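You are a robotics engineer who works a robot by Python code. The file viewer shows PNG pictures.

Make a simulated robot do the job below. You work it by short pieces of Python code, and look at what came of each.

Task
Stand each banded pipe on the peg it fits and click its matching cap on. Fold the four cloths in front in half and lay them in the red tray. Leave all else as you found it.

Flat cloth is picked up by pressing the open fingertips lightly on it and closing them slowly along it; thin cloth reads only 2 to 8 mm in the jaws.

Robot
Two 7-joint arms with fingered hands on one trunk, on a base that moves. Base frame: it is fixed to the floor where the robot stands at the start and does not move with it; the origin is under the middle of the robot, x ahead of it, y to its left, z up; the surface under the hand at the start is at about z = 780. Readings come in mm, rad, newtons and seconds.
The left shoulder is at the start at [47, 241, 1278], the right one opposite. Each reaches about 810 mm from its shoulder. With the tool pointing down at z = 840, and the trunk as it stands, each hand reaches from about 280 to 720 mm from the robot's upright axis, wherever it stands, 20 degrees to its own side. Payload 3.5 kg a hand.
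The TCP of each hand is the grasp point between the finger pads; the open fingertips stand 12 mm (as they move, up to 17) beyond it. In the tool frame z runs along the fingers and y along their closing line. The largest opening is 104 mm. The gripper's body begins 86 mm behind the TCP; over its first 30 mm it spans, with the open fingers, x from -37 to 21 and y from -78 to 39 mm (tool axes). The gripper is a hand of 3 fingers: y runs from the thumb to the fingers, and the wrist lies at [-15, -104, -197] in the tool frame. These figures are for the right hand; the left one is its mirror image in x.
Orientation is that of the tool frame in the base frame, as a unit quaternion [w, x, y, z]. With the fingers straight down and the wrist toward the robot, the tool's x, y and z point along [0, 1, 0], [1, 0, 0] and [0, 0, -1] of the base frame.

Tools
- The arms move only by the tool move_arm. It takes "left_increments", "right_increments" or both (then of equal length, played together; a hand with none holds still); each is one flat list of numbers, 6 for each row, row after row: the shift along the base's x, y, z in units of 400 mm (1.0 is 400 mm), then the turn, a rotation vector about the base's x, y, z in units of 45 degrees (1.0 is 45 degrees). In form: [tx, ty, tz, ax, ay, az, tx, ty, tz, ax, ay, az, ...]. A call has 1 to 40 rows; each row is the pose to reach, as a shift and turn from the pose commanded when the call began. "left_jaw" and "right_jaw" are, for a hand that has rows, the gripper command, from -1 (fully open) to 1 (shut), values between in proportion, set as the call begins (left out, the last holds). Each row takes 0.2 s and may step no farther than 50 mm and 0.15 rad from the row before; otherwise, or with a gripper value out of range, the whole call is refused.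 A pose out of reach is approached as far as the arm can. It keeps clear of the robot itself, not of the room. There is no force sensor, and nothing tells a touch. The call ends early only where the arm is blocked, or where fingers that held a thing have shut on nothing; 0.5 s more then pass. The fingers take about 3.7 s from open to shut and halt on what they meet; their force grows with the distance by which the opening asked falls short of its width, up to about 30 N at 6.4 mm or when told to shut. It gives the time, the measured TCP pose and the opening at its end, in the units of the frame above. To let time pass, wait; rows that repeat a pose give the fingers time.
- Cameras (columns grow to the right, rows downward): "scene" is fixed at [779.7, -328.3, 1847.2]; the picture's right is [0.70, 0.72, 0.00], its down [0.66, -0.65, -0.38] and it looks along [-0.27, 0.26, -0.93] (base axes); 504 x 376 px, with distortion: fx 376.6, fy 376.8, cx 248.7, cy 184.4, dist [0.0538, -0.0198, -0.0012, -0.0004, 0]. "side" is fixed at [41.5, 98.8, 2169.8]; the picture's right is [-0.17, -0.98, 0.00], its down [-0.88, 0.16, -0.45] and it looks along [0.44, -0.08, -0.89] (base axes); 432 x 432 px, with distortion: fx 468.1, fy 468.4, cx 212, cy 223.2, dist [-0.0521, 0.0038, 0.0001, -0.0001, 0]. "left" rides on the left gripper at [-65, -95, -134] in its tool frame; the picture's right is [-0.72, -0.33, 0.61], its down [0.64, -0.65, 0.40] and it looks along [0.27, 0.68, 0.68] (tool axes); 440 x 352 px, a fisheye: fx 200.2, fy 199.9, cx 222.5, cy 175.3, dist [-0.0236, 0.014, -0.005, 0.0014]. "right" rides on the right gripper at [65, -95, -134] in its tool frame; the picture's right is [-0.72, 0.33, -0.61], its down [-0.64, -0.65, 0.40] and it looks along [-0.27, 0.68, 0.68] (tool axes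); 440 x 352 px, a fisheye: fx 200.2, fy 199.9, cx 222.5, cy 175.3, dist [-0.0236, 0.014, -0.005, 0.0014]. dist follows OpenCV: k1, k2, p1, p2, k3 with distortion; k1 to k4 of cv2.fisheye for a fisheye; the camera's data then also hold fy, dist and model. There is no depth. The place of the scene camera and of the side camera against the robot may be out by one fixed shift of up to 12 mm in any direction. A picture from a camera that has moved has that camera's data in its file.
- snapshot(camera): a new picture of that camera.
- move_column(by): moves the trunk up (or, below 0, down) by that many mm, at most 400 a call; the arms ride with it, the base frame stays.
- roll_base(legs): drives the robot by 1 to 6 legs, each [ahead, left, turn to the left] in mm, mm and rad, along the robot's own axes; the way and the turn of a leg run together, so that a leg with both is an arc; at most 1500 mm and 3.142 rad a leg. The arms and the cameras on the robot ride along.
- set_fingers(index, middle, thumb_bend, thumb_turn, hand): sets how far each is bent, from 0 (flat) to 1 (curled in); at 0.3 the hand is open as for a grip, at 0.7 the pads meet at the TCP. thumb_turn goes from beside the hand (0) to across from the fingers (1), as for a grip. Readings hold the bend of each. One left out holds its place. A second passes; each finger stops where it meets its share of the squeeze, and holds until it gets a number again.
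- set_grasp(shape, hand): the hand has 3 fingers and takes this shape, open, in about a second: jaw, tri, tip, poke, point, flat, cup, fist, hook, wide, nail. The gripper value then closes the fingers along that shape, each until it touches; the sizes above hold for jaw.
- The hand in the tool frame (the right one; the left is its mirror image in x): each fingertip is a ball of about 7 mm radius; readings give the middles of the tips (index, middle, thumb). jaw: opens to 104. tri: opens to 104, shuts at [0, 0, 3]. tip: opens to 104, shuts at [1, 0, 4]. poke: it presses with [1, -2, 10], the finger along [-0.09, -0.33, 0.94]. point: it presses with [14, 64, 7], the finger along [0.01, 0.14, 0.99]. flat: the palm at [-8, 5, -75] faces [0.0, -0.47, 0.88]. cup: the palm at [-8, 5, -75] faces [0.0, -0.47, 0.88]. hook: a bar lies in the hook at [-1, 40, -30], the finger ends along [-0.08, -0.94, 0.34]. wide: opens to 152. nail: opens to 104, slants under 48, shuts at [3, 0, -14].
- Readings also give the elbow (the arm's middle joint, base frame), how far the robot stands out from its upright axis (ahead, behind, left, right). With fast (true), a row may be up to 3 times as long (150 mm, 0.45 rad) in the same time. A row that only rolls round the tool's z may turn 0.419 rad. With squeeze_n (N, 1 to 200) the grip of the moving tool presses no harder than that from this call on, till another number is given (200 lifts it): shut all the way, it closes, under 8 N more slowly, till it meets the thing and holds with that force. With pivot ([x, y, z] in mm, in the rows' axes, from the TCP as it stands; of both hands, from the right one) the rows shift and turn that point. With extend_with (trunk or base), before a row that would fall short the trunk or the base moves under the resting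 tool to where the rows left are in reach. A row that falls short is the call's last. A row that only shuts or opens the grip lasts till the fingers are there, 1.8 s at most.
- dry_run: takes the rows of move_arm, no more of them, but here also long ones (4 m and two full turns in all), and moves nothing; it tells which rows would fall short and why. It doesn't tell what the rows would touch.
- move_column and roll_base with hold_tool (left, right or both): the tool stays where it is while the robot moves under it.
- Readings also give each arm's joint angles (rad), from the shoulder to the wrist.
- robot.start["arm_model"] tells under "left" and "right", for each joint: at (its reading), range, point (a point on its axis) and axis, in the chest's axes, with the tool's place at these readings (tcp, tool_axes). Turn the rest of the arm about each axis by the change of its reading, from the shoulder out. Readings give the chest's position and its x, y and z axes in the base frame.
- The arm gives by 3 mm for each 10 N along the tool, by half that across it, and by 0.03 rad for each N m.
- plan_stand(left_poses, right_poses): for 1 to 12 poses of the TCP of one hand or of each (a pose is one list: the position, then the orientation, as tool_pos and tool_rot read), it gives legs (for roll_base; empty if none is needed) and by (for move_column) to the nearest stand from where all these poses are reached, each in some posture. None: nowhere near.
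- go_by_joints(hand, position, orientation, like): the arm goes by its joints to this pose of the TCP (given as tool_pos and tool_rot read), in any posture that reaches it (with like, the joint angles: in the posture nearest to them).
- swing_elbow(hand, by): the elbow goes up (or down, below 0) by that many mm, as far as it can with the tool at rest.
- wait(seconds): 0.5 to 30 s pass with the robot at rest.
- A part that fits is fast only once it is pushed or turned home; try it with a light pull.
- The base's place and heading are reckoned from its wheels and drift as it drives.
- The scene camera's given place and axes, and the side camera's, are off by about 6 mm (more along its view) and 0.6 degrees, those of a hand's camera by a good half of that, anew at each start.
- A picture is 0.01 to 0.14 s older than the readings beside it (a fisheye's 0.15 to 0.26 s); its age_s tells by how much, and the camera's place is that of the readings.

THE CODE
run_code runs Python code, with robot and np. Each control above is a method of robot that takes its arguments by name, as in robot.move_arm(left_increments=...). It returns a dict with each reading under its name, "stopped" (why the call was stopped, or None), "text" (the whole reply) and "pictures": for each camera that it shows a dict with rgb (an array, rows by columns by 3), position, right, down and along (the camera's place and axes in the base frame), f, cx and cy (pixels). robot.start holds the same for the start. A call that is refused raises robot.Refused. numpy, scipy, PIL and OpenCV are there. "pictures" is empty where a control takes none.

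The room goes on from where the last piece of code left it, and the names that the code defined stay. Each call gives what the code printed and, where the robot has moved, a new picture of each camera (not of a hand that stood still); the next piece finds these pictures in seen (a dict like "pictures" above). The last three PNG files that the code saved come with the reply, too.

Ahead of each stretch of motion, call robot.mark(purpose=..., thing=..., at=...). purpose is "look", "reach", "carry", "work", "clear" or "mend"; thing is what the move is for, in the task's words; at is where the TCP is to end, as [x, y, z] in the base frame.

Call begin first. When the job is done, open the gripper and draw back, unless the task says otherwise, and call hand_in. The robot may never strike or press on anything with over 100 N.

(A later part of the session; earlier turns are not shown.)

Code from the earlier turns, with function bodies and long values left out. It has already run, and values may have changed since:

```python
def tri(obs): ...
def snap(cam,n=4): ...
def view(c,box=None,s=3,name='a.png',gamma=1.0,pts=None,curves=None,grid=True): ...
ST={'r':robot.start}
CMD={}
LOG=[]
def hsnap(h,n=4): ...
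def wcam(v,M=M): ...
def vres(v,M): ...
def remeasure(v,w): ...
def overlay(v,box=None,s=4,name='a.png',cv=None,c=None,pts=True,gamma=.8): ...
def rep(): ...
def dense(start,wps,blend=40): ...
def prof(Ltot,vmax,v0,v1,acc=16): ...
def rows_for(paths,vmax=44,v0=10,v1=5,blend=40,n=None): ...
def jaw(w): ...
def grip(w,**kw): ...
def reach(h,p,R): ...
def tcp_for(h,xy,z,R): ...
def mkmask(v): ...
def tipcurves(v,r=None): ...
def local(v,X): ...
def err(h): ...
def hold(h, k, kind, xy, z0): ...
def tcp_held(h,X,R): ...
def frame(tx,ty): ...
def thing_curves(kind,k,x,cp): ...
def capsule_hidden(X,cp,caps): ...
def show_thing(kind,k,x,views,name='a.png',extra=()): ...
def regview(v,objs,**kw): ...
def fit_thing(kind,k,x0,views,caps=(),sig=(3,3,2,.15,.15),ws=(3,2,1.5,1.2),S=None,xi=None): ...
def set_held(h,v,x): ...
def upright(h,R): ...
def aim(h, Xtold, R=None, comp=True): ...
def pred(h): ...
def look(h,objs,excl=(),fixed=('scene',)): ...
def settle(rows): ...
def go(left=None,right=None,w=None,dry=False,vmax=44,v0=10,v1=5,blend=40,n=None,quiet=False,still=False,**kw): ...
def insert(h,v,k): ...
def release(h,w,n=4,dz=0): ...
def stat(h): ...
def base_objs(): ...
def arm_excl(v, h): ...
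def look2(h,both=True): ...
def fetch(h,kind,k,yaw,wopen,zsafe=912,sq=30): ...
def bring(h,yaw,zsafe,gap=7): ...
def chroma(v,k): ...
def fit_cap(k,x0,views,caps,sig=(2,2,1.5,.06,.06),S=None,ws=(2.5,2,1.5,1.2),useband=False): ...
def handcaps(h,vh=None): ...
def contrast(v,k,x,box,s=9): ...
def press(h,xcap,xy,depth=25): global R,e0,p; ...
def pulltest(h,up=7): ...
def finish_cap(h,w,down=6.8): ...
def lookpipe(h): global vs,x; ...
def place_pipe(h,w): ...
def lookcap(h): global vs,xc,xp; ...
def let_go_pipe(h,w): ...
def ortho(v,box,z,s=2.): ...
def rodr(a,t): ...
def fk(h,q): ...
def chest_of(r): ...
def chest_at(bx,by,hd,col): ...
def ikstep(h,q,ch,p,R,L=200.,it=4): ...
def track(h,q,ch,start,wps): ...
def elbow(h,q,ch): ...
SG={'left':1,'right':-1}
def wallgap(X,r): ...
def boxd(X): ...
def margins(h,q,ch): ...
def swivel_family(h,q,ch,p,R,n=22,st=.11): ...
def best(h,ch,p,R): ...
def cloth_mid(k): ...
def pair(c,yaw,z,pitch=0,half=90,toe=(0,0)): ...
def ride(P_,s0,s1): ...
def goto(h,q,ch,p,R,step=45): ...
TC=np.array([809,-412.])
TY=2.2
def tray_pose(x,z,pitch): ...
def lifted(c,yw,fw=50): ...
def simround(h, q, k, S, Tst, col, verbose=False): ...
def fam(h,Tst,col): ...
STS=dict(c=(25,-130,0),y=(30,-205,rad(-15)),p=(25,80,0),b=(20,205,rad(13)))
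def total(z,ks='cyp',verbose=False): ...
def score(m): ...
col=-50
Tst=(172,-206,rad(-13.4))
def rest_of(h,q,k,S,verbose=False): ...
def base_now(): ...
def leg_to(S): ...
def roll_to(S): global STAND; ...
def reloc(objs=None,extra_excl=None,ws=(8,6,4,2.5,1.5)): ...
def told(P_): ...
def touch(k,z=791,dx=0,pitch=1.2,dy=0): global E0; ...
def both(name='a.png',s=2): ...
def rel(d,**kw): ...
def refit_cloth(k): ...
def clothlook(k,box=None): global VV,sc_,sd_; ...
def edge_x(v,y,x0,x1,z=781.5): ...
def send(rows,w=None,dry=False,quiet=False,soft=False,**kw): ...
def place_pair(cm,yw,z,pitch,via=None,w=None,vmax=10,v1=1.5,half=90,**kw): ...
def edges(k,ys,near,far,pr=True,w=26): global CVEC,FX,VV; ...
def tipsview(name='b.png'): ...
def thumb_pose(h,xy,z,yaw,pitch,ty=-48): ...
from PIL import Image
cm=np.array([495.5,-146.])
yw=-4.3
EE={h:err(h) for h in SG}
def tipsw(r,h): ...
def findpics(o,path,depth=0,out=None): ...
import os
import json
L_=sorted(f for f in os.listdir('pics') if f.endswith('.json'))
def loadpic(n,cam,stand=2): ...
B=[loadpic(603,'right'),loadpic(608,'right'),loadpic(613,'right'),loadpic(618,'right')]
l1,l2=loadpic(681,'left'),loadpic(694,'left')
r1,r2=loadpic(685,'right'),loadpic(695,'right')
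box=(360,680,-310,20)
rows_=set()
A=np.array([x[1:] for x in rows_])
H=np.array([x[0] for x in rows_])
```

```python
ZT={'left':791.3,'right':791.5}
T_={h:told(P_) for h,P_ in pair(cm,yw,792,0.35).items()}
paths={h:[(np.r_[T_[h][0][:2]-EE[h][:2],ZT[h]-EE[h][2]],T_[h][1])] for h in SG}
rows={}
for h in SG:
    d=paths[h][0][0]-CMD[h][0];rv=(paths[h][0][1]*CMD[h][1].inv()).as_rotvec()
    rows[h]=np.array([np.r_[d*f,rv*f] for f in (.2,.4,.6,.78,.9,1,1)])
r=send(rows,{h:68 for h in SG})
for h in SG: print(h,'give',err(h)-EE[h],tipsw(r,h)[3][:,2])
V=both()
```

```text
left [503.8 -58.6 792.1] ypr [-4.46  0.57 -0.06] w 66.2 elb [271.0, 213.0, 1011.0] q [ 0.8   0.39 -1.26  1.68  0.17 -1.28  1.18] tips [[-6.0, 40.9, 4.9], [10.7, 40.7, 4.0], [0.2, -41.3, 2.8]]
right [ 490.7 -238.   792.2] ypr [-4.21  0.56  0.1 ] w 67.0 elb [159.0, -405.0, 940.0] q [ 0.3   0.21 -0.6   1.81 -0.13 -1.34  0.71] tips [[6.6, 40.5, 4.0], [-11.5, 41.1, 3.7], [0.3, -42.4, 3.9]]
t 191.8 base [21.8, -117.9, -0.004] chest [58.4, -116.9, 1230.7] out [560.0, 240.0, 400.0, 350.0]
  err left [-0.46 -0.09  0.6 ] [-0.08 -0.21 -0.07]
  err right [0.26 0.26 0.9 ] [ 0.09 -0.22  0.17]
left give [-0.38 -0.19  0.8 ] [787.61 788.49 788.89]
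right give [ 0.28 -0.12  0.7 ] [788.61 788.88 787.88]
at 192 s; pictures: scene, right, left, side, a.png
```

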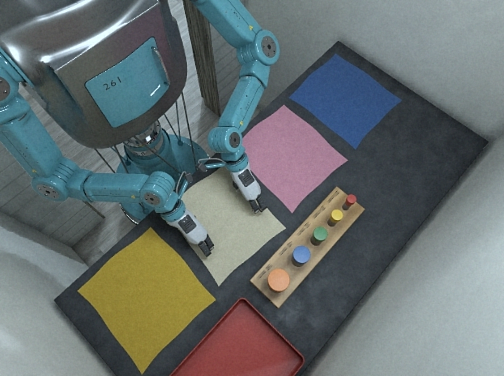

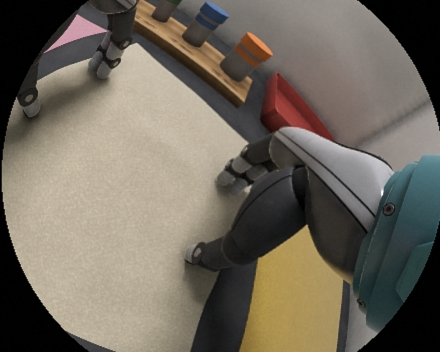

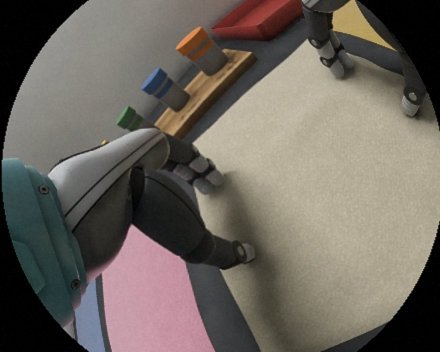

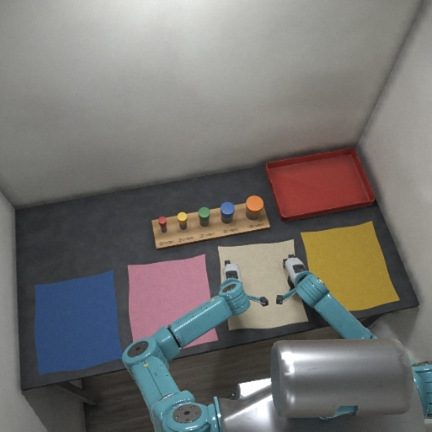

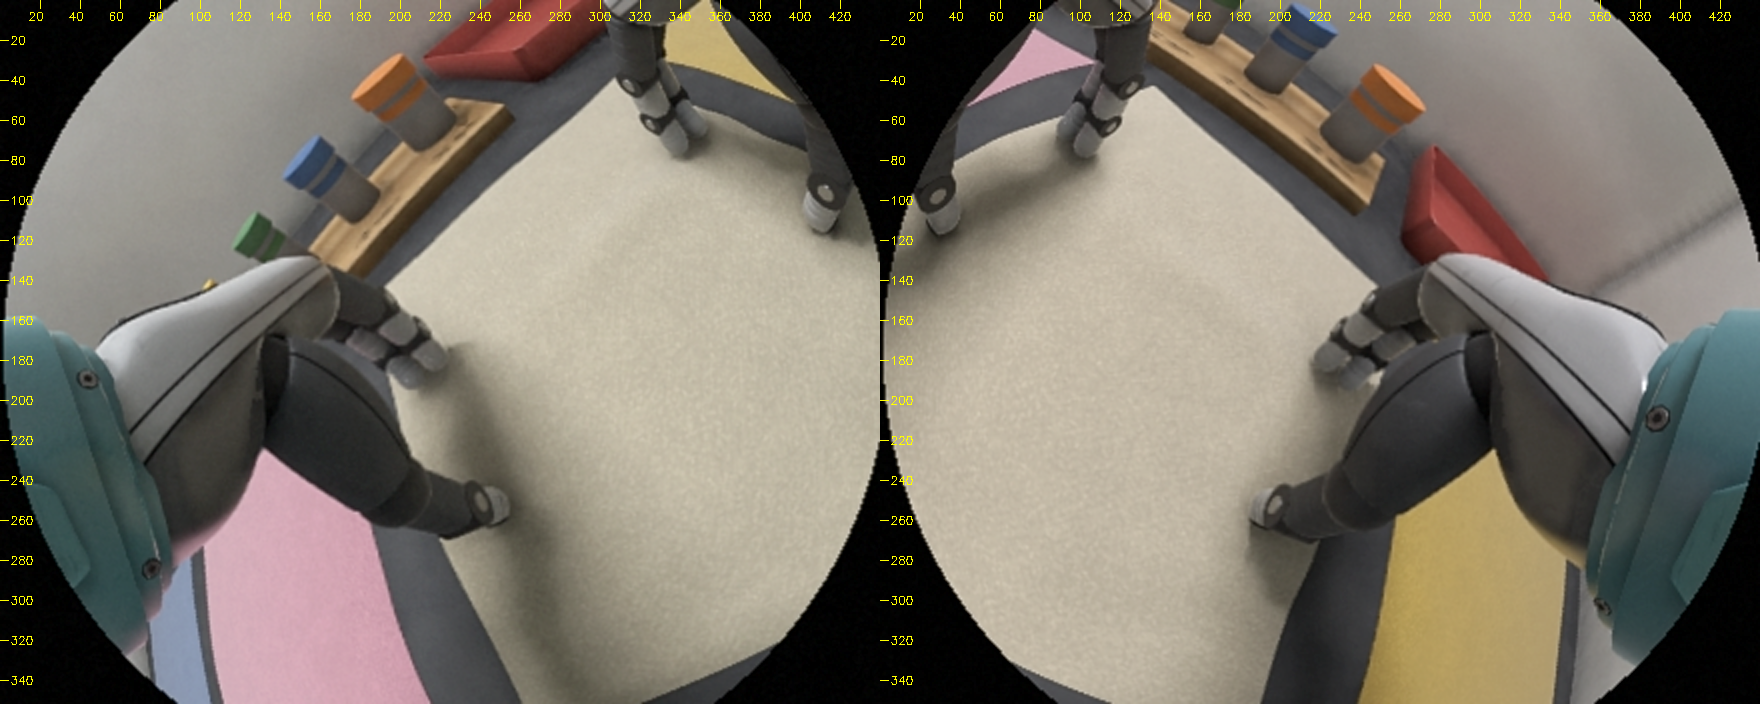

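```python
robot.mark(purpose='work',thing='cream cloth',at=[float(x) for x in CMD['right'][0]])
r=send({h:np.zeros((1,6)) for h in SG},{h:0 for h in SG},soft=True,squeeze_n=6)
mv=[r['pictures'].get('left'),r['pictures'].get('right')]
for i in range(3):
    for h in SG: mv.append(robot.snapshot(camera=h)['pictures'][h])
mv=[m for m in mv if m is not None]
n_=len(mv)//2
Image.fromarray(np.vstack([np.hstack([m['rgb'] for m in mv[0::2]]),np.hstack([m['rgb'] for m in mv[1::2]])])).save('b.png')
```

```text
left [503.6 -59.9 793.4] ypr [-4.46  0.74 -0.21] w 0.0 elb [271.0, 212.0, 1011.0] q [ 0.8   0.39 -1.26  1.68  0.17 -1.28  1.19] tips [[-6.8, 0.8, 4.2], [11.6, 0.8, 4.0], [-0.3, -13.7, 3.9]]
right [ 490.  -237.8  792.3] ypr [-4.21  0.56  0.1 ] w 4.1 elb [158.0, -405.0, 940.0] q [ 0.3   0.21 -0.6   1.81 -0.13 -1.34  0.71] tips [[5.9, -3.2, 1.9], [-10.9, 0.0, 3.2], [0.9, -18.6, 2.7]]
t 195.5 base [21.8, -117.9, -0.004] chest [58.2, -117.0, 1230.7] out [530.0, 240.0, 400.0, 350.0]
  err left [-0.66 -1.39  1.9 ] [-0.24 -0.37 -0.08]
  err right [-0.44  0.46  1.  ] [ 0.09 -0.22  0.17]
at 195 s; pictures: scene, right, left, side, b.png
```

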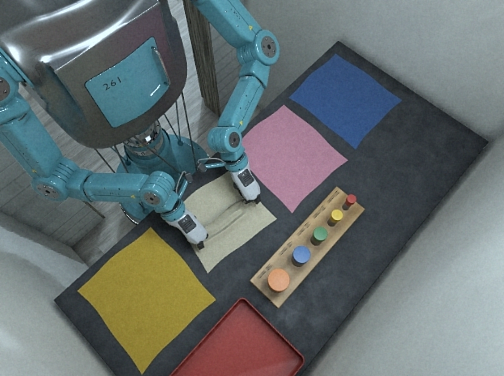

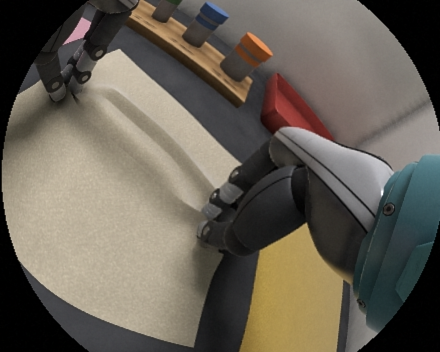

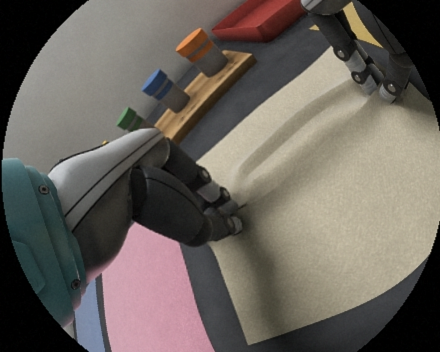

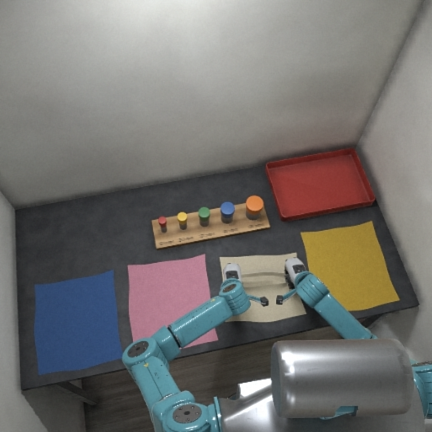

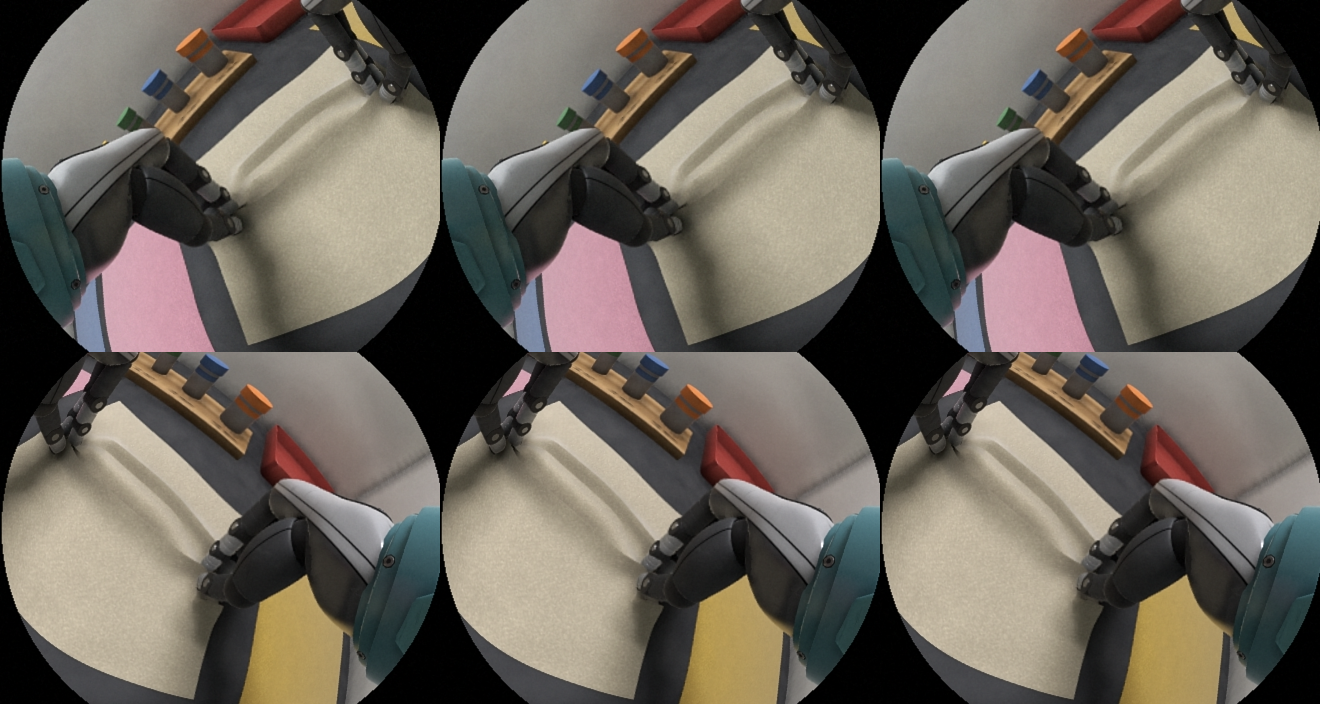

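```python
VV={h:hsnap(h,4) for h in SG}
Image.fromarray(np.hstack([view(VV['left'],(320,30,440,140),7,None,1.4),view(VV['right'],(10,30,130,140),7,None,1.4)])).save('a.png')
Image.fromarray(np.hstack([view(VV['left'],(180,150,290,260),7,None,1.4),view(VV['right'],(155,160,265,270),7,None,1.4)])).save('b.png')
sc_=snap('scene',4);sc_.update(cam='scene',stand=0);sd_=snap('side',4);sd_.update(cam='side',stand=0)
box=(340,660,-310,20)
Image.fromarray(np.hstack([ortho(v,box,781.5,1.8) for v in (sc_,sd_,VV['left'])])).save('c.png')
```

```text
at 195 s; pictures: a.png, b.png, c.png
```

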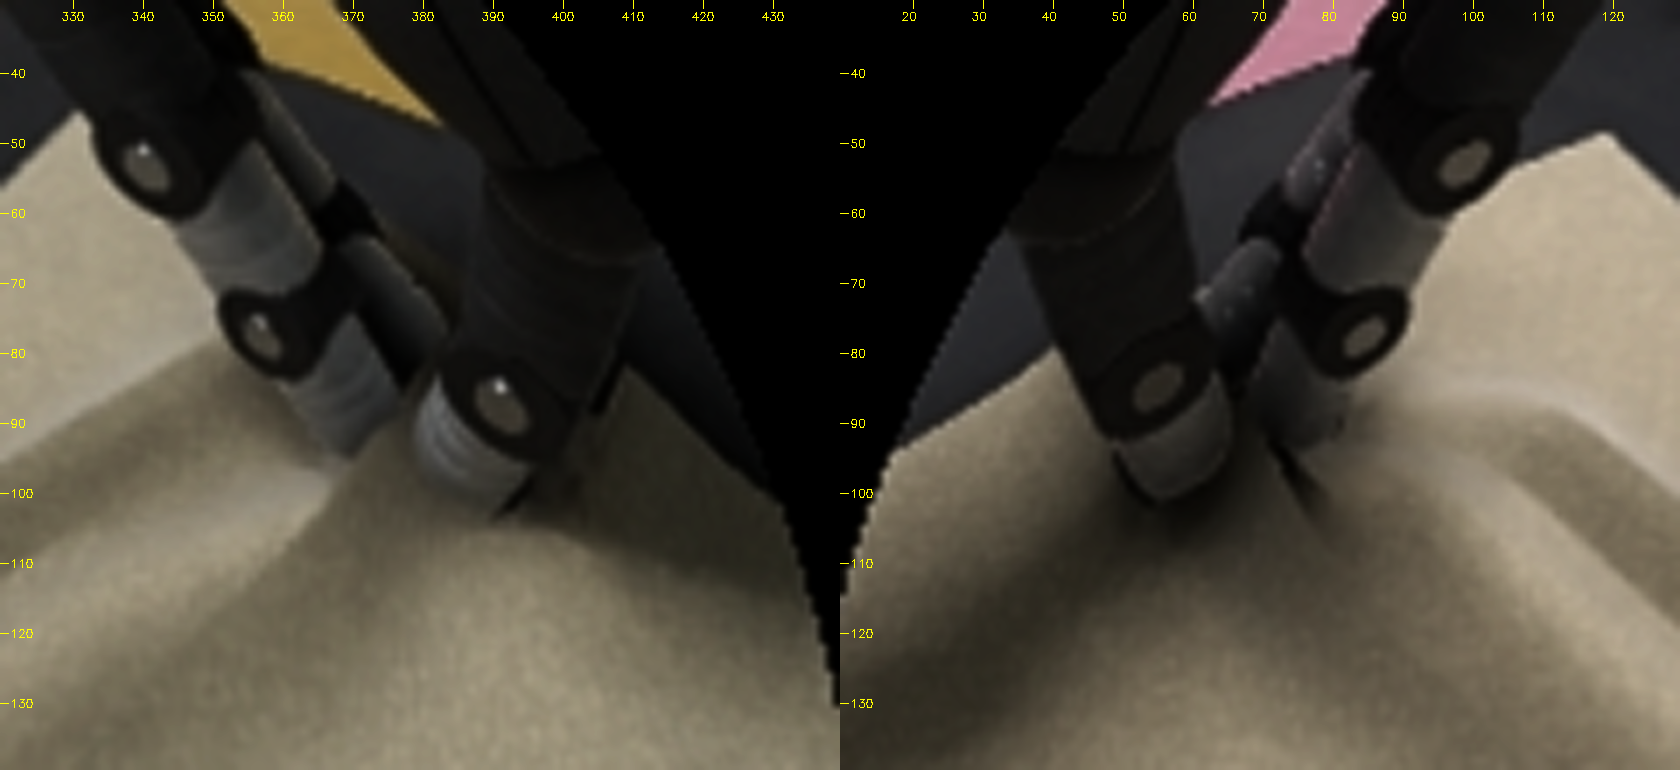

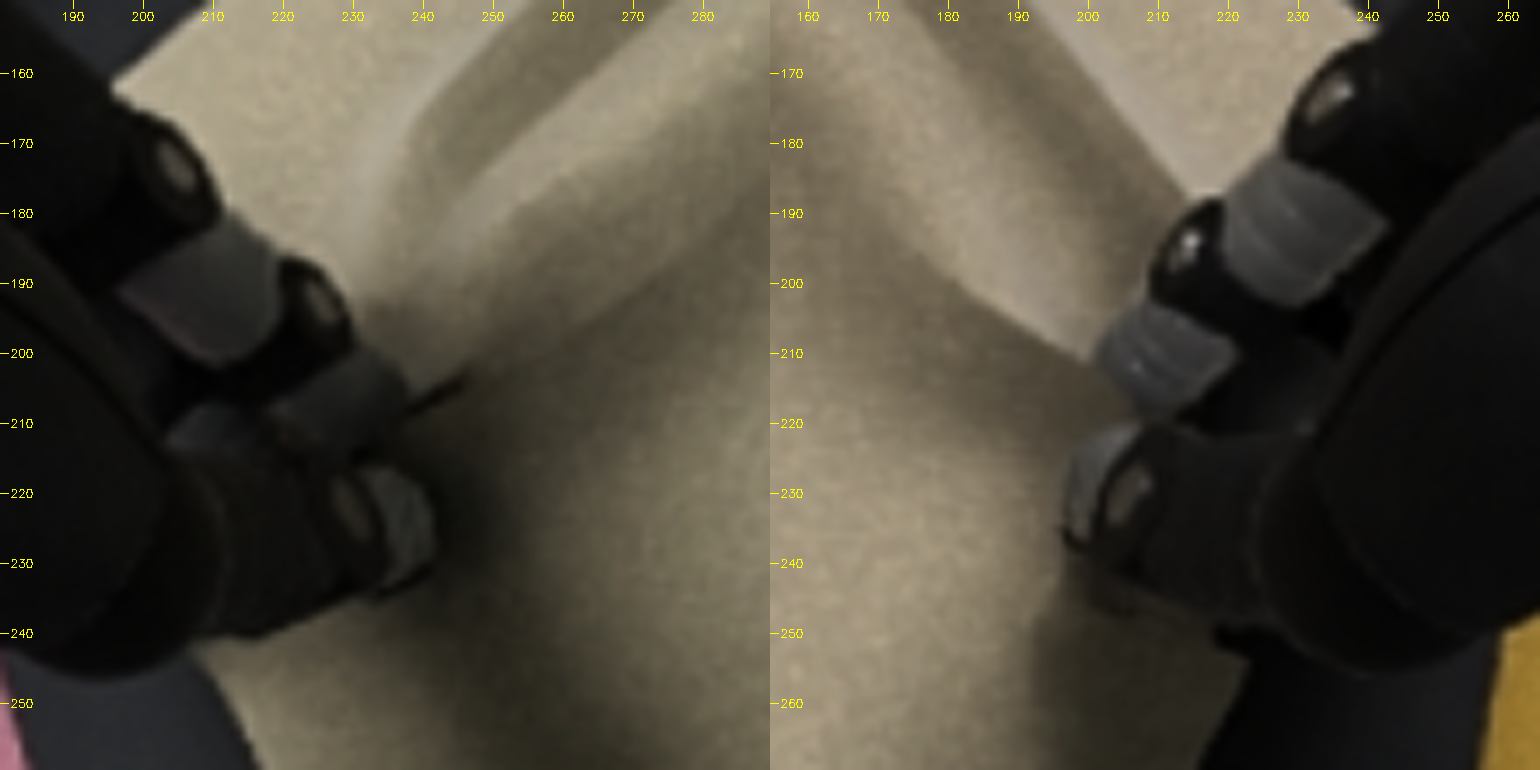

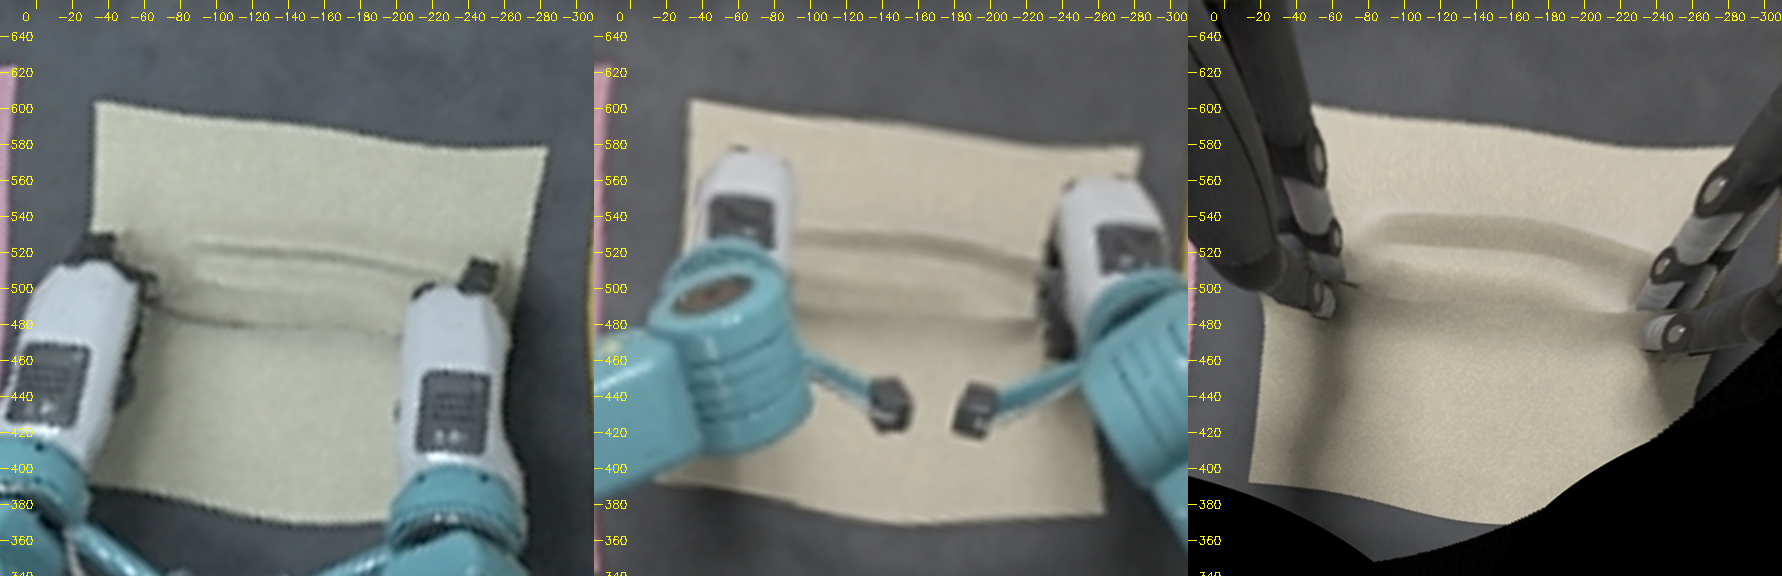

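```python
robot.mark(purpose='carry',thing='cream cloth',at=[float(x) for x in CMD['right'][0]+[0,0,50]])
rows={h:np.array([[0,0,z,0,0,0] for z in (2,5,10,17,26,36,45,50)],float) for h in SG}
r=send(rows,soft=True)
V=both()
```

```text
left [503.2 -58.9 840.4] ypr [-4.46  0.4   0.1 ] w 0.0 elb [281.0, 218.0, 1023.0] q [ 0.85  0.41 -1.22  1.8   0.24 -1.41  1.15] tips [[-6.8, 0.8, 4.2], [11.6, 0.8, 4.0], [-0.3, -13.7, 3.9]]
right [ 489.5 -238.5  840.8] ypr [-4.21  0.56  0.1 ] w 0.0 elb [170.0, -403.0, 944.0] q [ 0.34  0.2  -0.57  1.94 -0.1  -1.5   0.66] tips [[5.2, -3.2, 1.7], [-10.7, -2.0, 3.8], [0.9, -18.6, 2.6]]
t 198.1 base [21.8, -117.9, -0.004] chest [58.7, -117.1, 1230.6] out [530.0, 240.0, 400.0, 350.0]
  err left [-1.06 -0.39 -1.1 ] [ 0.09 -0.06 -0.07]
  err right [-0.94 -0.24 -0.5 ] [ 0.09 -0.22  0.17]
at 199 s; pictures: scene, right, left, side, a.png
```

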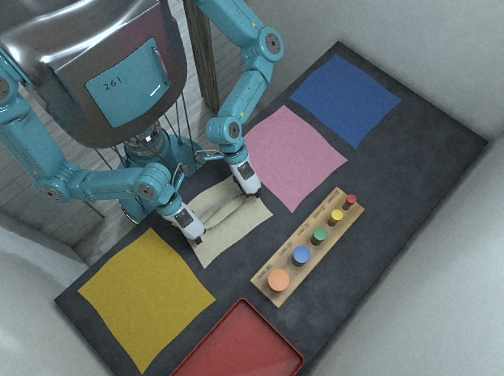

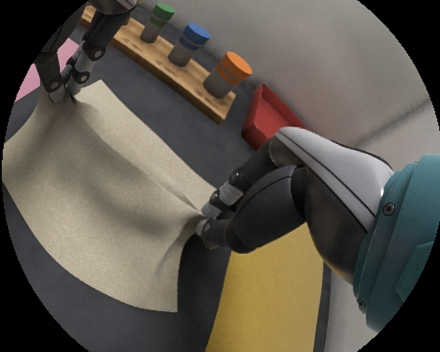

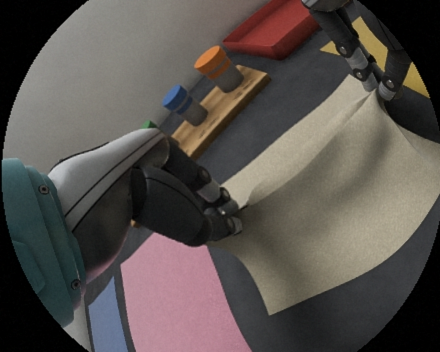

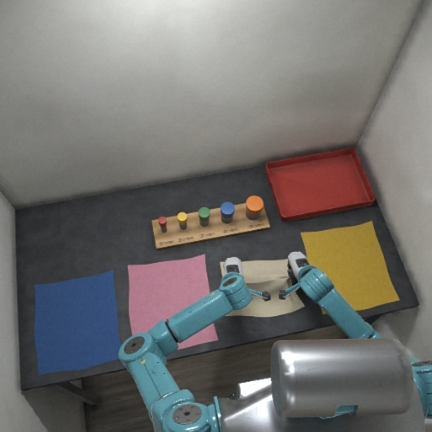

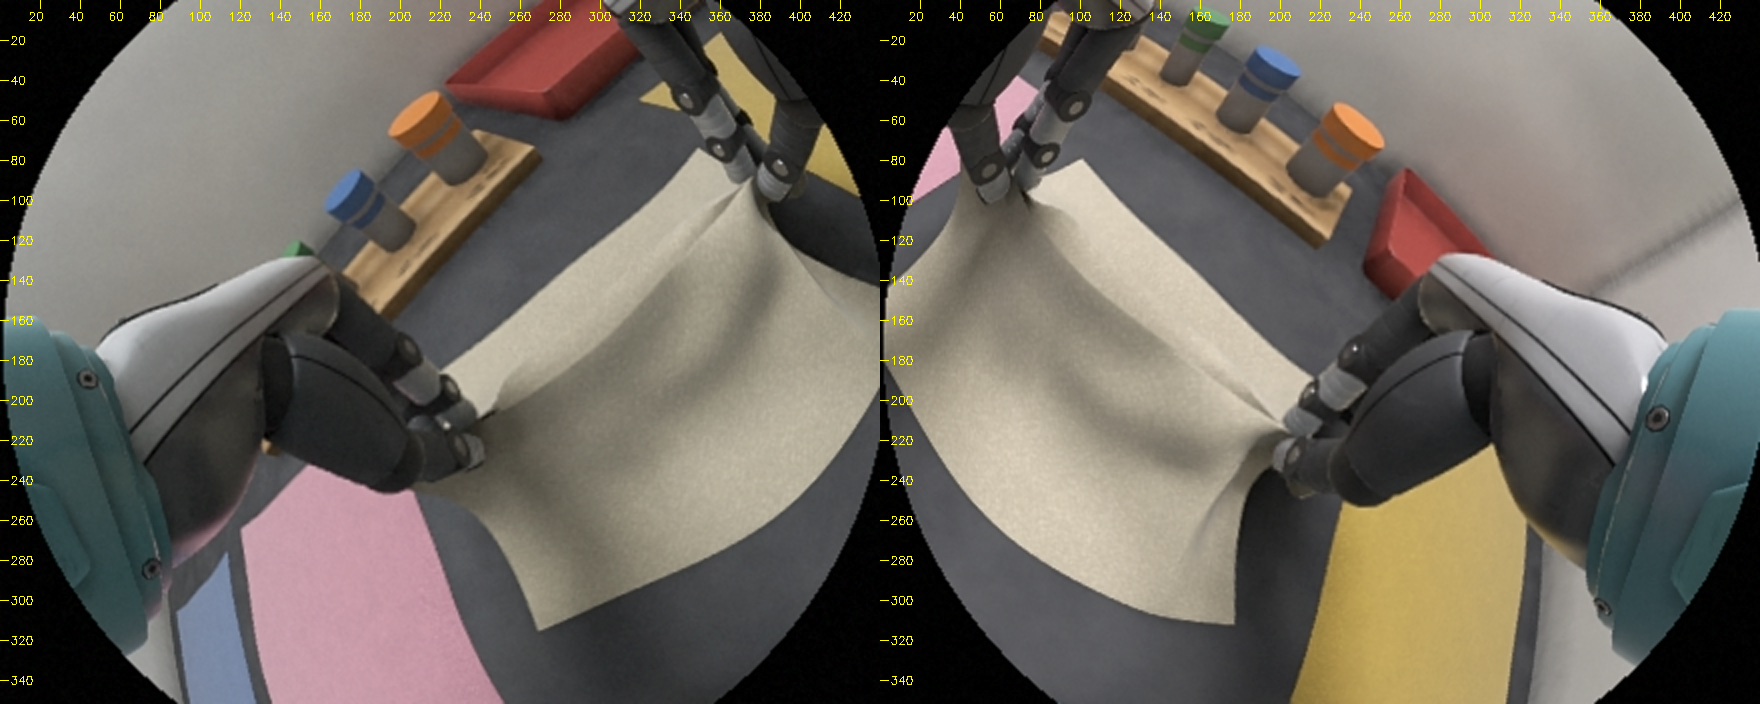

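```python
print(Tst,STS,col,TC,TY,cloth_mid('c'))
```

```text
(172, -206, np.float64(-0.23387411976724015)) {'c': (22, -115, np.float64(0.0)), 'y': (20, -180, np.float64(-0.4118977034706618)), 'p': (10, 135, np.float64(0.13962634015954636)), 'b': (20, 205, np.float64(0.22689280275926285))} -50 [ 809. -412.] 2.2 (array([ 497.01, -151.11]), np.float64(-4.1596422937126425))
at 199 s; pictures: none, as the robot has not moved
```

```python
def qnow(h): return np.array(ST['r'][h+'_joint angles'],float)
def simpath(h,q,steps,pr=True):
    # steps: ('to',stand,pose) or ('roll',S0,S1)
    out=[]
    for nm,a,b in steps:
        if nm=='roll':
            ms=[margins(h,q,chest_at(*(np.array(a)*(1-f)+np.array(b)*f),col)) for f in(.25,.5,.75,1)];m=min(ms,key=score);s=score(m)
        else: q,s,m=goto(h,q,chest_at(*a,col),*b)
        out.append(s)
        if pr: print('  ',h[0],nm,round(s),{k:round(float(v),2) for k,v in m.items()})
    return min(out),q
S_now=(21.8,-117.9,-.004)
for T2 in [(172,-196,np.radians(-13.4)),(165,-190,np.radians(-13.4)),(172,-185,np.radians(-16))]:
    print(T2)
    for h in SG:
        simpath(h,qnow(h),[('lift',S_now,lifted(cm,yw)[h]),('roll',S_now,T2),('over',T2,tray_pose(880,975,22)[h]),('lay',T2,tray_pose(760,815,30)[h]),('clear',T2,tray_pose(730,900,20)[h])])
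```

```text
(172, -196, np.float64(-0.23387411976724015))
   l lift 99 {'wall': 331.16, 'body': 163.52, 'joint': 0.37, 'q2': 0.36, 'q4': 1.82, 'ez': 236.46}
   l roll 99 {'wall': 371.4, 'body': 163.52, 'joint': 0.37, 'q2': 0.36, 'q4': 1.82, 'ez': 236.46}
   l over 21 {'wall': 242.92, 'body': 136.92, 'joint': 0.36, 'q2': -0.04, 'q4': 0.91, 'ez': 272.95}
   l lay 24 {'wall': 242.95, 'body': 90.66, 'joint': 0.38, 'q2': -0.03, 'q4': 1.06, 'ez': 172.54}
   l clear 35 {'wall': 242.95, 'body': 102.63, 'joint': 0.42, 'q2': 0.02, 'q4': 1.23, 'ez': 177.06}
   r lift 31 {'wall': 184.32, 'body': 102.04, 'joint': 0.14, 'q2': 0.09, 'q4': 1.95, 'ez': 143.9}
   r roll 31 {'wall': 150.23, 'body': 102.04, 'joint': 0.14, 'q2': 0.09, 'q4': 1.95, 'ez': 143.9}
   r over 26 {'wall': 30.76, 'body': 146.87, 'joint': 0.51, 'q2': 0.11, 'q4': 1.14, 'ez': 211.76}
   r lay 17 {'wall': 21.68, 'body': 128.63, 'joint': 0.6, 'q2': 0.19, 'q4': 1.2, 'ez': 152.01}
   r clear -3 {'wall': 1.97, 'body': 134.66, 'joint': 0.7, 'q2': 0.3, 'q4': 1.63, 'ez': 129.92}
(165, -190, np.float64(-0.23387411976724015))
   l lift 99 {'wall': 331.16, 'body': 163.52, 'joint': 0.37, 'q2': 0.36, 'q4': 1.82, 'ez': 236.46}
   l roll 99 {'wall': 369.83, 'body': 163.52, 'joint': 0.37, 'q2': 0.36, 'q4': 1.82, 'ez': 236.46}
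   l over 10 {'wall': 242.92, 'body': 132.01, 'joint': 0.32, 'q2': -0.08, 'q4': 0.81, 'ez': 279.89}
   l lay 16 {'wall': 242.95, 'body': 87.73, 'joint': 0.35, 'q2': -0.06, 'q4': 1.0, 'ez': 176.8}
   l clear 28 {'wall': 242.95, 'body': 100.22, 'joint': 0.39, 'q2': -0.01, 'q4': 1.17, 'ez': 180.91}
   r lift 31 {'wall': 184.32, 'body': 102.04, 'joint': 0.14, 'q2': 0.09, 'q4': 1.95, 'ez': 143.9}
   r roll 31 {'wall': 151.79, 'body': 102.04, 'joint': 0.14, 'q2': 0.09, 'q4': 1.95, 'ez': 143.9}
   r over 28 {'wall': 32.52, 'body': 155.78, 'joint': 0.47, 'q2': 0.06, 'q4': 0.74, 'ez': 255.81}
   r lay 22 {'wall': 27.26, 'body': 131.52, 'joint': 0.59, 'q2': 0.19, 'q4': 1.15, 'ez': 157.43}
   r clear 3 {'wall': 8.38, 'body': 135.41, 'joint': 0.69, 'q2': 0.29, 'q4': 1.59, 'ez': 132.63}
(172, -185, np.float64(-0.2792526803190927))
   l lift 99 {'wall': 331.16, 'body': 163.52, 'joint': 0.37, 'q2': 0.36, 'q4': 1.82, 'ez': 236.46}
   l roll 99 {'wall': 372.57, 'body': 163.52, 'joint': 0.37, 'q2': 0.36, 'q4': 1.82, 'ez': 236.46}
   l over 31 {'wall': 242.92, 'body': 142.69, 'joint': 0.4, 'q2': 0.0, 'q4': 0.95, 'ez': 270.33}
   l lay 29 {'wall': 242.95, 'body': 94.34, 'joint': 0.4, 'q2': -0.0, 'q4': 1.07, 'ez': 172.0}
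   l clear 40 {'wall': 242.95, 'body': 106.21, 'joint': 0.44, 'q2': 0.04, 'q4': 1.24, 'ez': 176.67}
   r lift 31 {'wall': 184.32, 'body': 102.04, 'joint': 0.14, 'q2': 0.09, 'q4': 1.95, 'ez': 143.9}
   r roll 31 {'wall': 150.49, 'body': 102.04, 'joint': 0.14, 'q2': 0.09, 'q4': 1.95, 'ez': 143.9}
   r over 28 {'wall': 32.52, 'body': 150.59, 'joint': 0.42, 'q2': 0.02, 'q4': 0.67, 'ez': 264.35}
   r lay 27 {'wall': 31.96, 'body': 119.49, 'joint': 0.59, 'q2': 0.19, 'q4': 1.16, 'ez': 141.25}
   r clear 10 {'wall': 14.63, 'body': 130.34, 'joint': 0.67, 'q2': 0.26, 'q4': 1.57, 'ez': 133.97}
at 199 s; pictures: none, as the robot has not moved
```

```python
T_={h:told(P_) for h,P_ in lifted(cm,yw).items()}
robot.mark(purpose='carry',thing='cream cloth',at=[float(x) for x in T_['right'][0]])
r=go(**{h:[(CMD[h][0]+[0,0,80],T_[h][1]),T_[h]] for h in SG},vmax=24,v0=10,v1=5,blend=30)
V=both()
```

```text
left [553.  -58.8 974.3] ypr [-4.46 -0.16 -0.01] w 0.0 elb [334.0, 203.0, 1084.0] q [ 1.11  0.35 -1.05  1.79  0.51 -1.62  1.01] tips [[-6.8, 0.8, 4.2], [11.6, 0.8, 4.0], [-0.3, -13.7, 3.9]]
right [ 539.9 -238.1  974.9] ypr [-4.21  0.01 -0.16] w 0.0 elb [280.0, -411.0, 1009.0] q [ 0.77  0.23 -0.61  1.93  0.17 -1.83  0.71] tips [[5.2, -3.2, 1.7], [-10.7, -2.0, 3.8], [0.9, -18.6, 2.6]]
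t 200.6 base [21.8, -117.9, -0.004] chest [58.7, -117.0, 1230.4] out [580.0, 240.0, 390.0, 360.0]
  err left [-1.18 -0.32 -0.7 ] [ 0.01  0.16 -0.07]
  err right [-0.52 -0.15 -0.1 ] [-0.16  0.01  0.17]
at 203 s; pictures: scene, right, left, side, a.png
```

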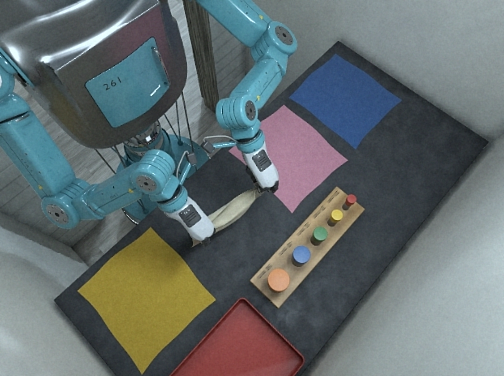

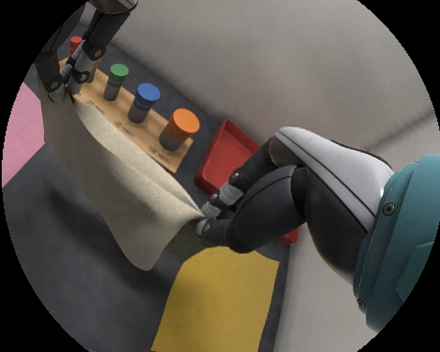

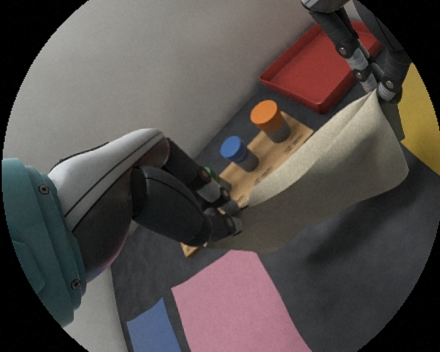

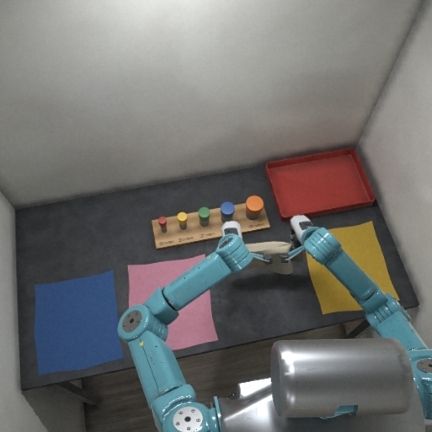

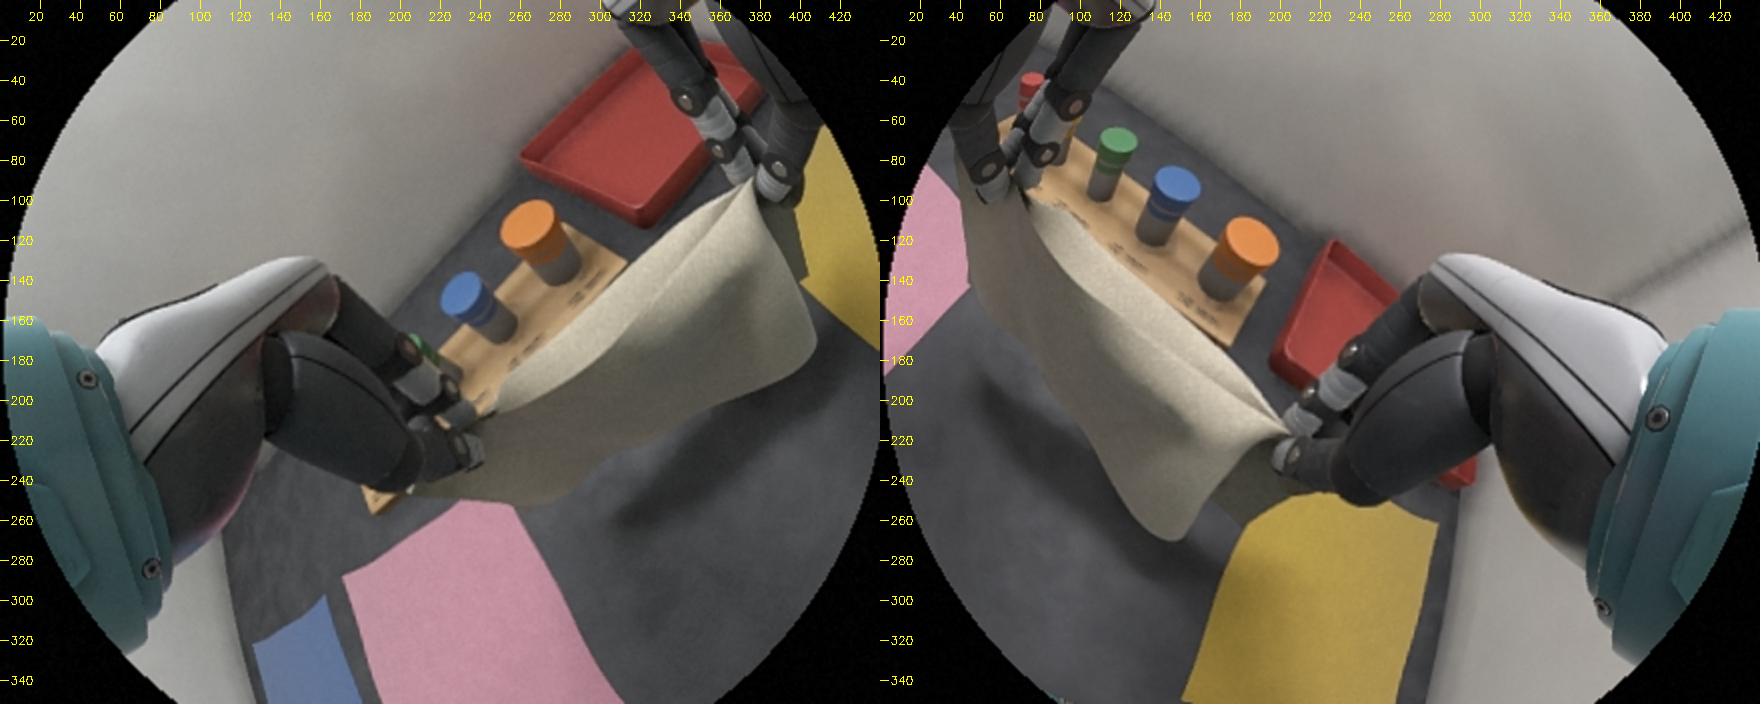

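```python
sc_=snap('scene',4);sc_.update(cam='scene',stand=0);sd_=snap('side',4);sd_.update(cam='side',stand=0)
Image.fromarray(np.hstack([view(sc_,(170,160,300,270),7,None,.9),view(sd_,(205,200,335,310),7,None,.9)])).save('a.png')
```

```text
at 210 s; pictures: a.png
```

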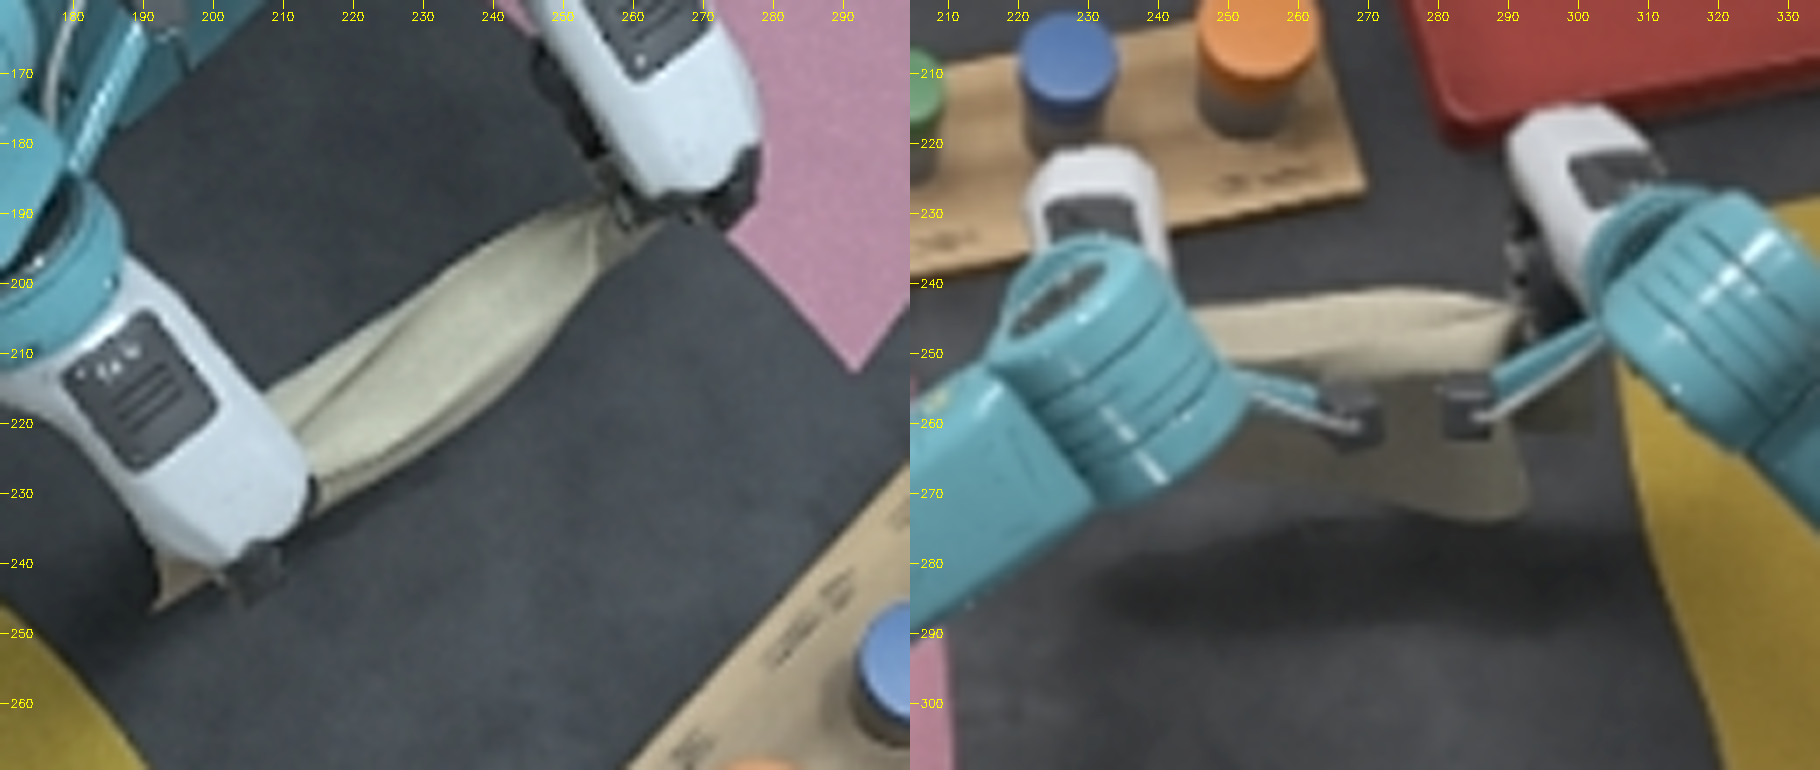

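```python
VV={h:hsnap(h,2) for h in SG}
cl,cr,cs,cc=wcam(VV['left']),wcam(VV['right']),wcam(sd_),wcam(sc_)
print('flute',tri([(cl,(406,178)),(cr,(146,270)),(cs,(290,273))]))
print('corner',tri([(cr,(184,262)),(cs,(302,261))]))
print('corner',tri([(cl,(403,141)),(cs,(302,261))]))
Image.fromarray(np.hstack([view(VV['left'],(200,60,440,280),3.6,None,.7),view(VV['right'],(5,60,245,280),3.6,None,.7)])).save('a.png')
```

```text
flute [ 480.45 -226.99  867.46]
corner [ 512.49 -269.72  873.7 ]
corner [ 515.81 -273.66  852.34]
at 212 s; pictures: a.png
```

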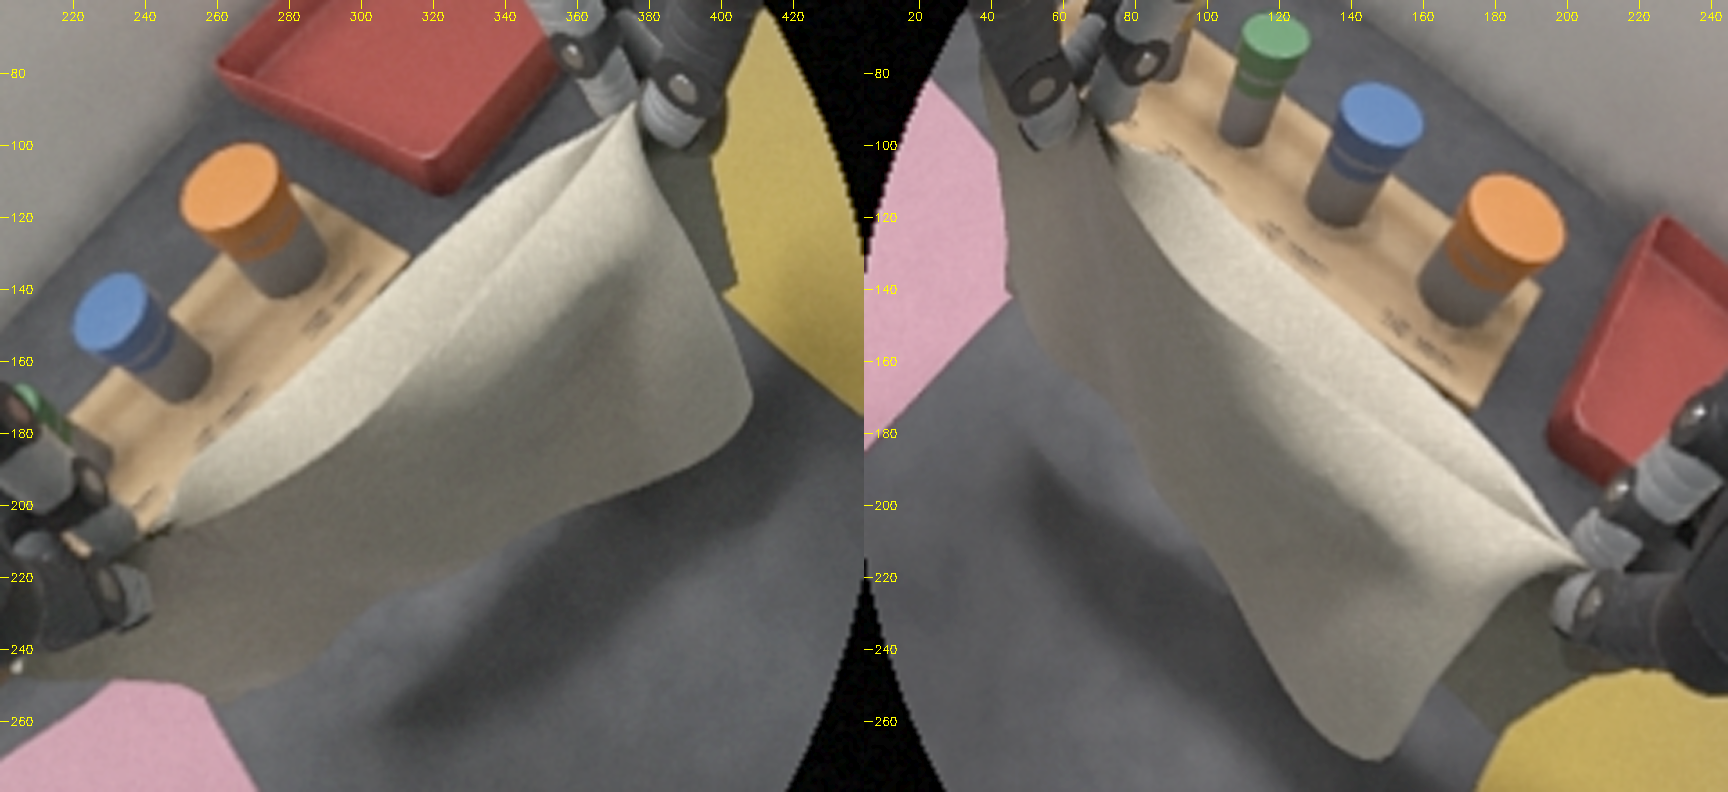

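```python
res=[]
for bx in (160,172):
  for by in (-196,-180,-165,-150):
    for hd in (-13.4,-17,-21,-25):
        T2=(bx,by,np.radians(hd));s=[]
        for h in SG:
            s.append(simpath(h,qnow(h),[('roll',S_now,T2),('over',T2,tray_pose(880,975,22)[h]),('lay',T2,tray_pose(760,815,30)[h]),('clear',T2,tray_pose(730,900,20)[h])],pr=False)[0])
        res.append((min(s),bx,by,hd,np.round(s)))
for x in sorted(res,key=lambda x:-x[0])[:12]: print(x)
print([ (r['robot x, y, heading'],r['stands out']) for r in LOG if 'robot x, y, heading' in r][::12])
```

```text
(np.float64(-0.5943184356908202), 172, -150, -17, array([-1.,  4.]))
(np.float64(-5.384935559458505), 172, -165, -17, array([15., -5.]))
(np.float64(-14.635935903143583), 172, -165, -13.4, array([-15., -13.]))
(np.float64(-16.010887936332658), 172, -180, -17, array([ 30., -16.]))
(np.float64(-19.22428452642513), 160, -180, -13.4, array([ -6., -19.]))
(np.float64(-23.95124177934619), 172, -180, -13.4, array([  4., -24.]))
(np.float64(-27.200039922078943), 172, -196, -17, array([ 45., -27.]))
(np.float64(-27.99248640857477), 160, -165, -13.4, array([-28.,  -8.]))
(np.float64(-30.520256726534953), 160, -196, -13.4, array([ 13., -31.]))
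(np.float64(-35.133406878438606), 172, -196, -13.4, array([ 21., -35.]))
(np.float64(-38.047593198235), 172, -150, -13.4, array([-38.,  -1.]))
(np.float64(-107.51894934631574), 172, -165, -21, array([  40., -108.]))
[([1.9, 0.4, 0.003], [520.0, 240.0, 440.0, 460.0]), ([176.7, -7.6, 0.002], [730.0, 240.0, 470.0, 370.0]), ([176.7, -7.6, 0.002], [620.0, 240.0, 600.0, 490.0]), ([176.7, -7.6, 0.002], [630.0, 240.0, 600.0, 490.0]), ([176.7, -7.6, 0.002], [620.0, 240.0, 300.0, 570.0]), ([176.7, -7.6, 0.002], [620.0, 240.0, 370.0, 570.0]), ([176.7, -7.6, 0.002], [620.0, 240.0, 420.0, 570.0]), ([176.7, -7.6, 0.002], [700.0, 240.0, 530.0, 570.0]), ([21.8, -117.9, -0.004], [540.0, 240.0, 390.0, 430.0]), ([21.8, -117.9, -0.004], [570.0, 240.0, 380.0, 360.0])]
at 212 s; pictures: none, as the robot has not moved
```

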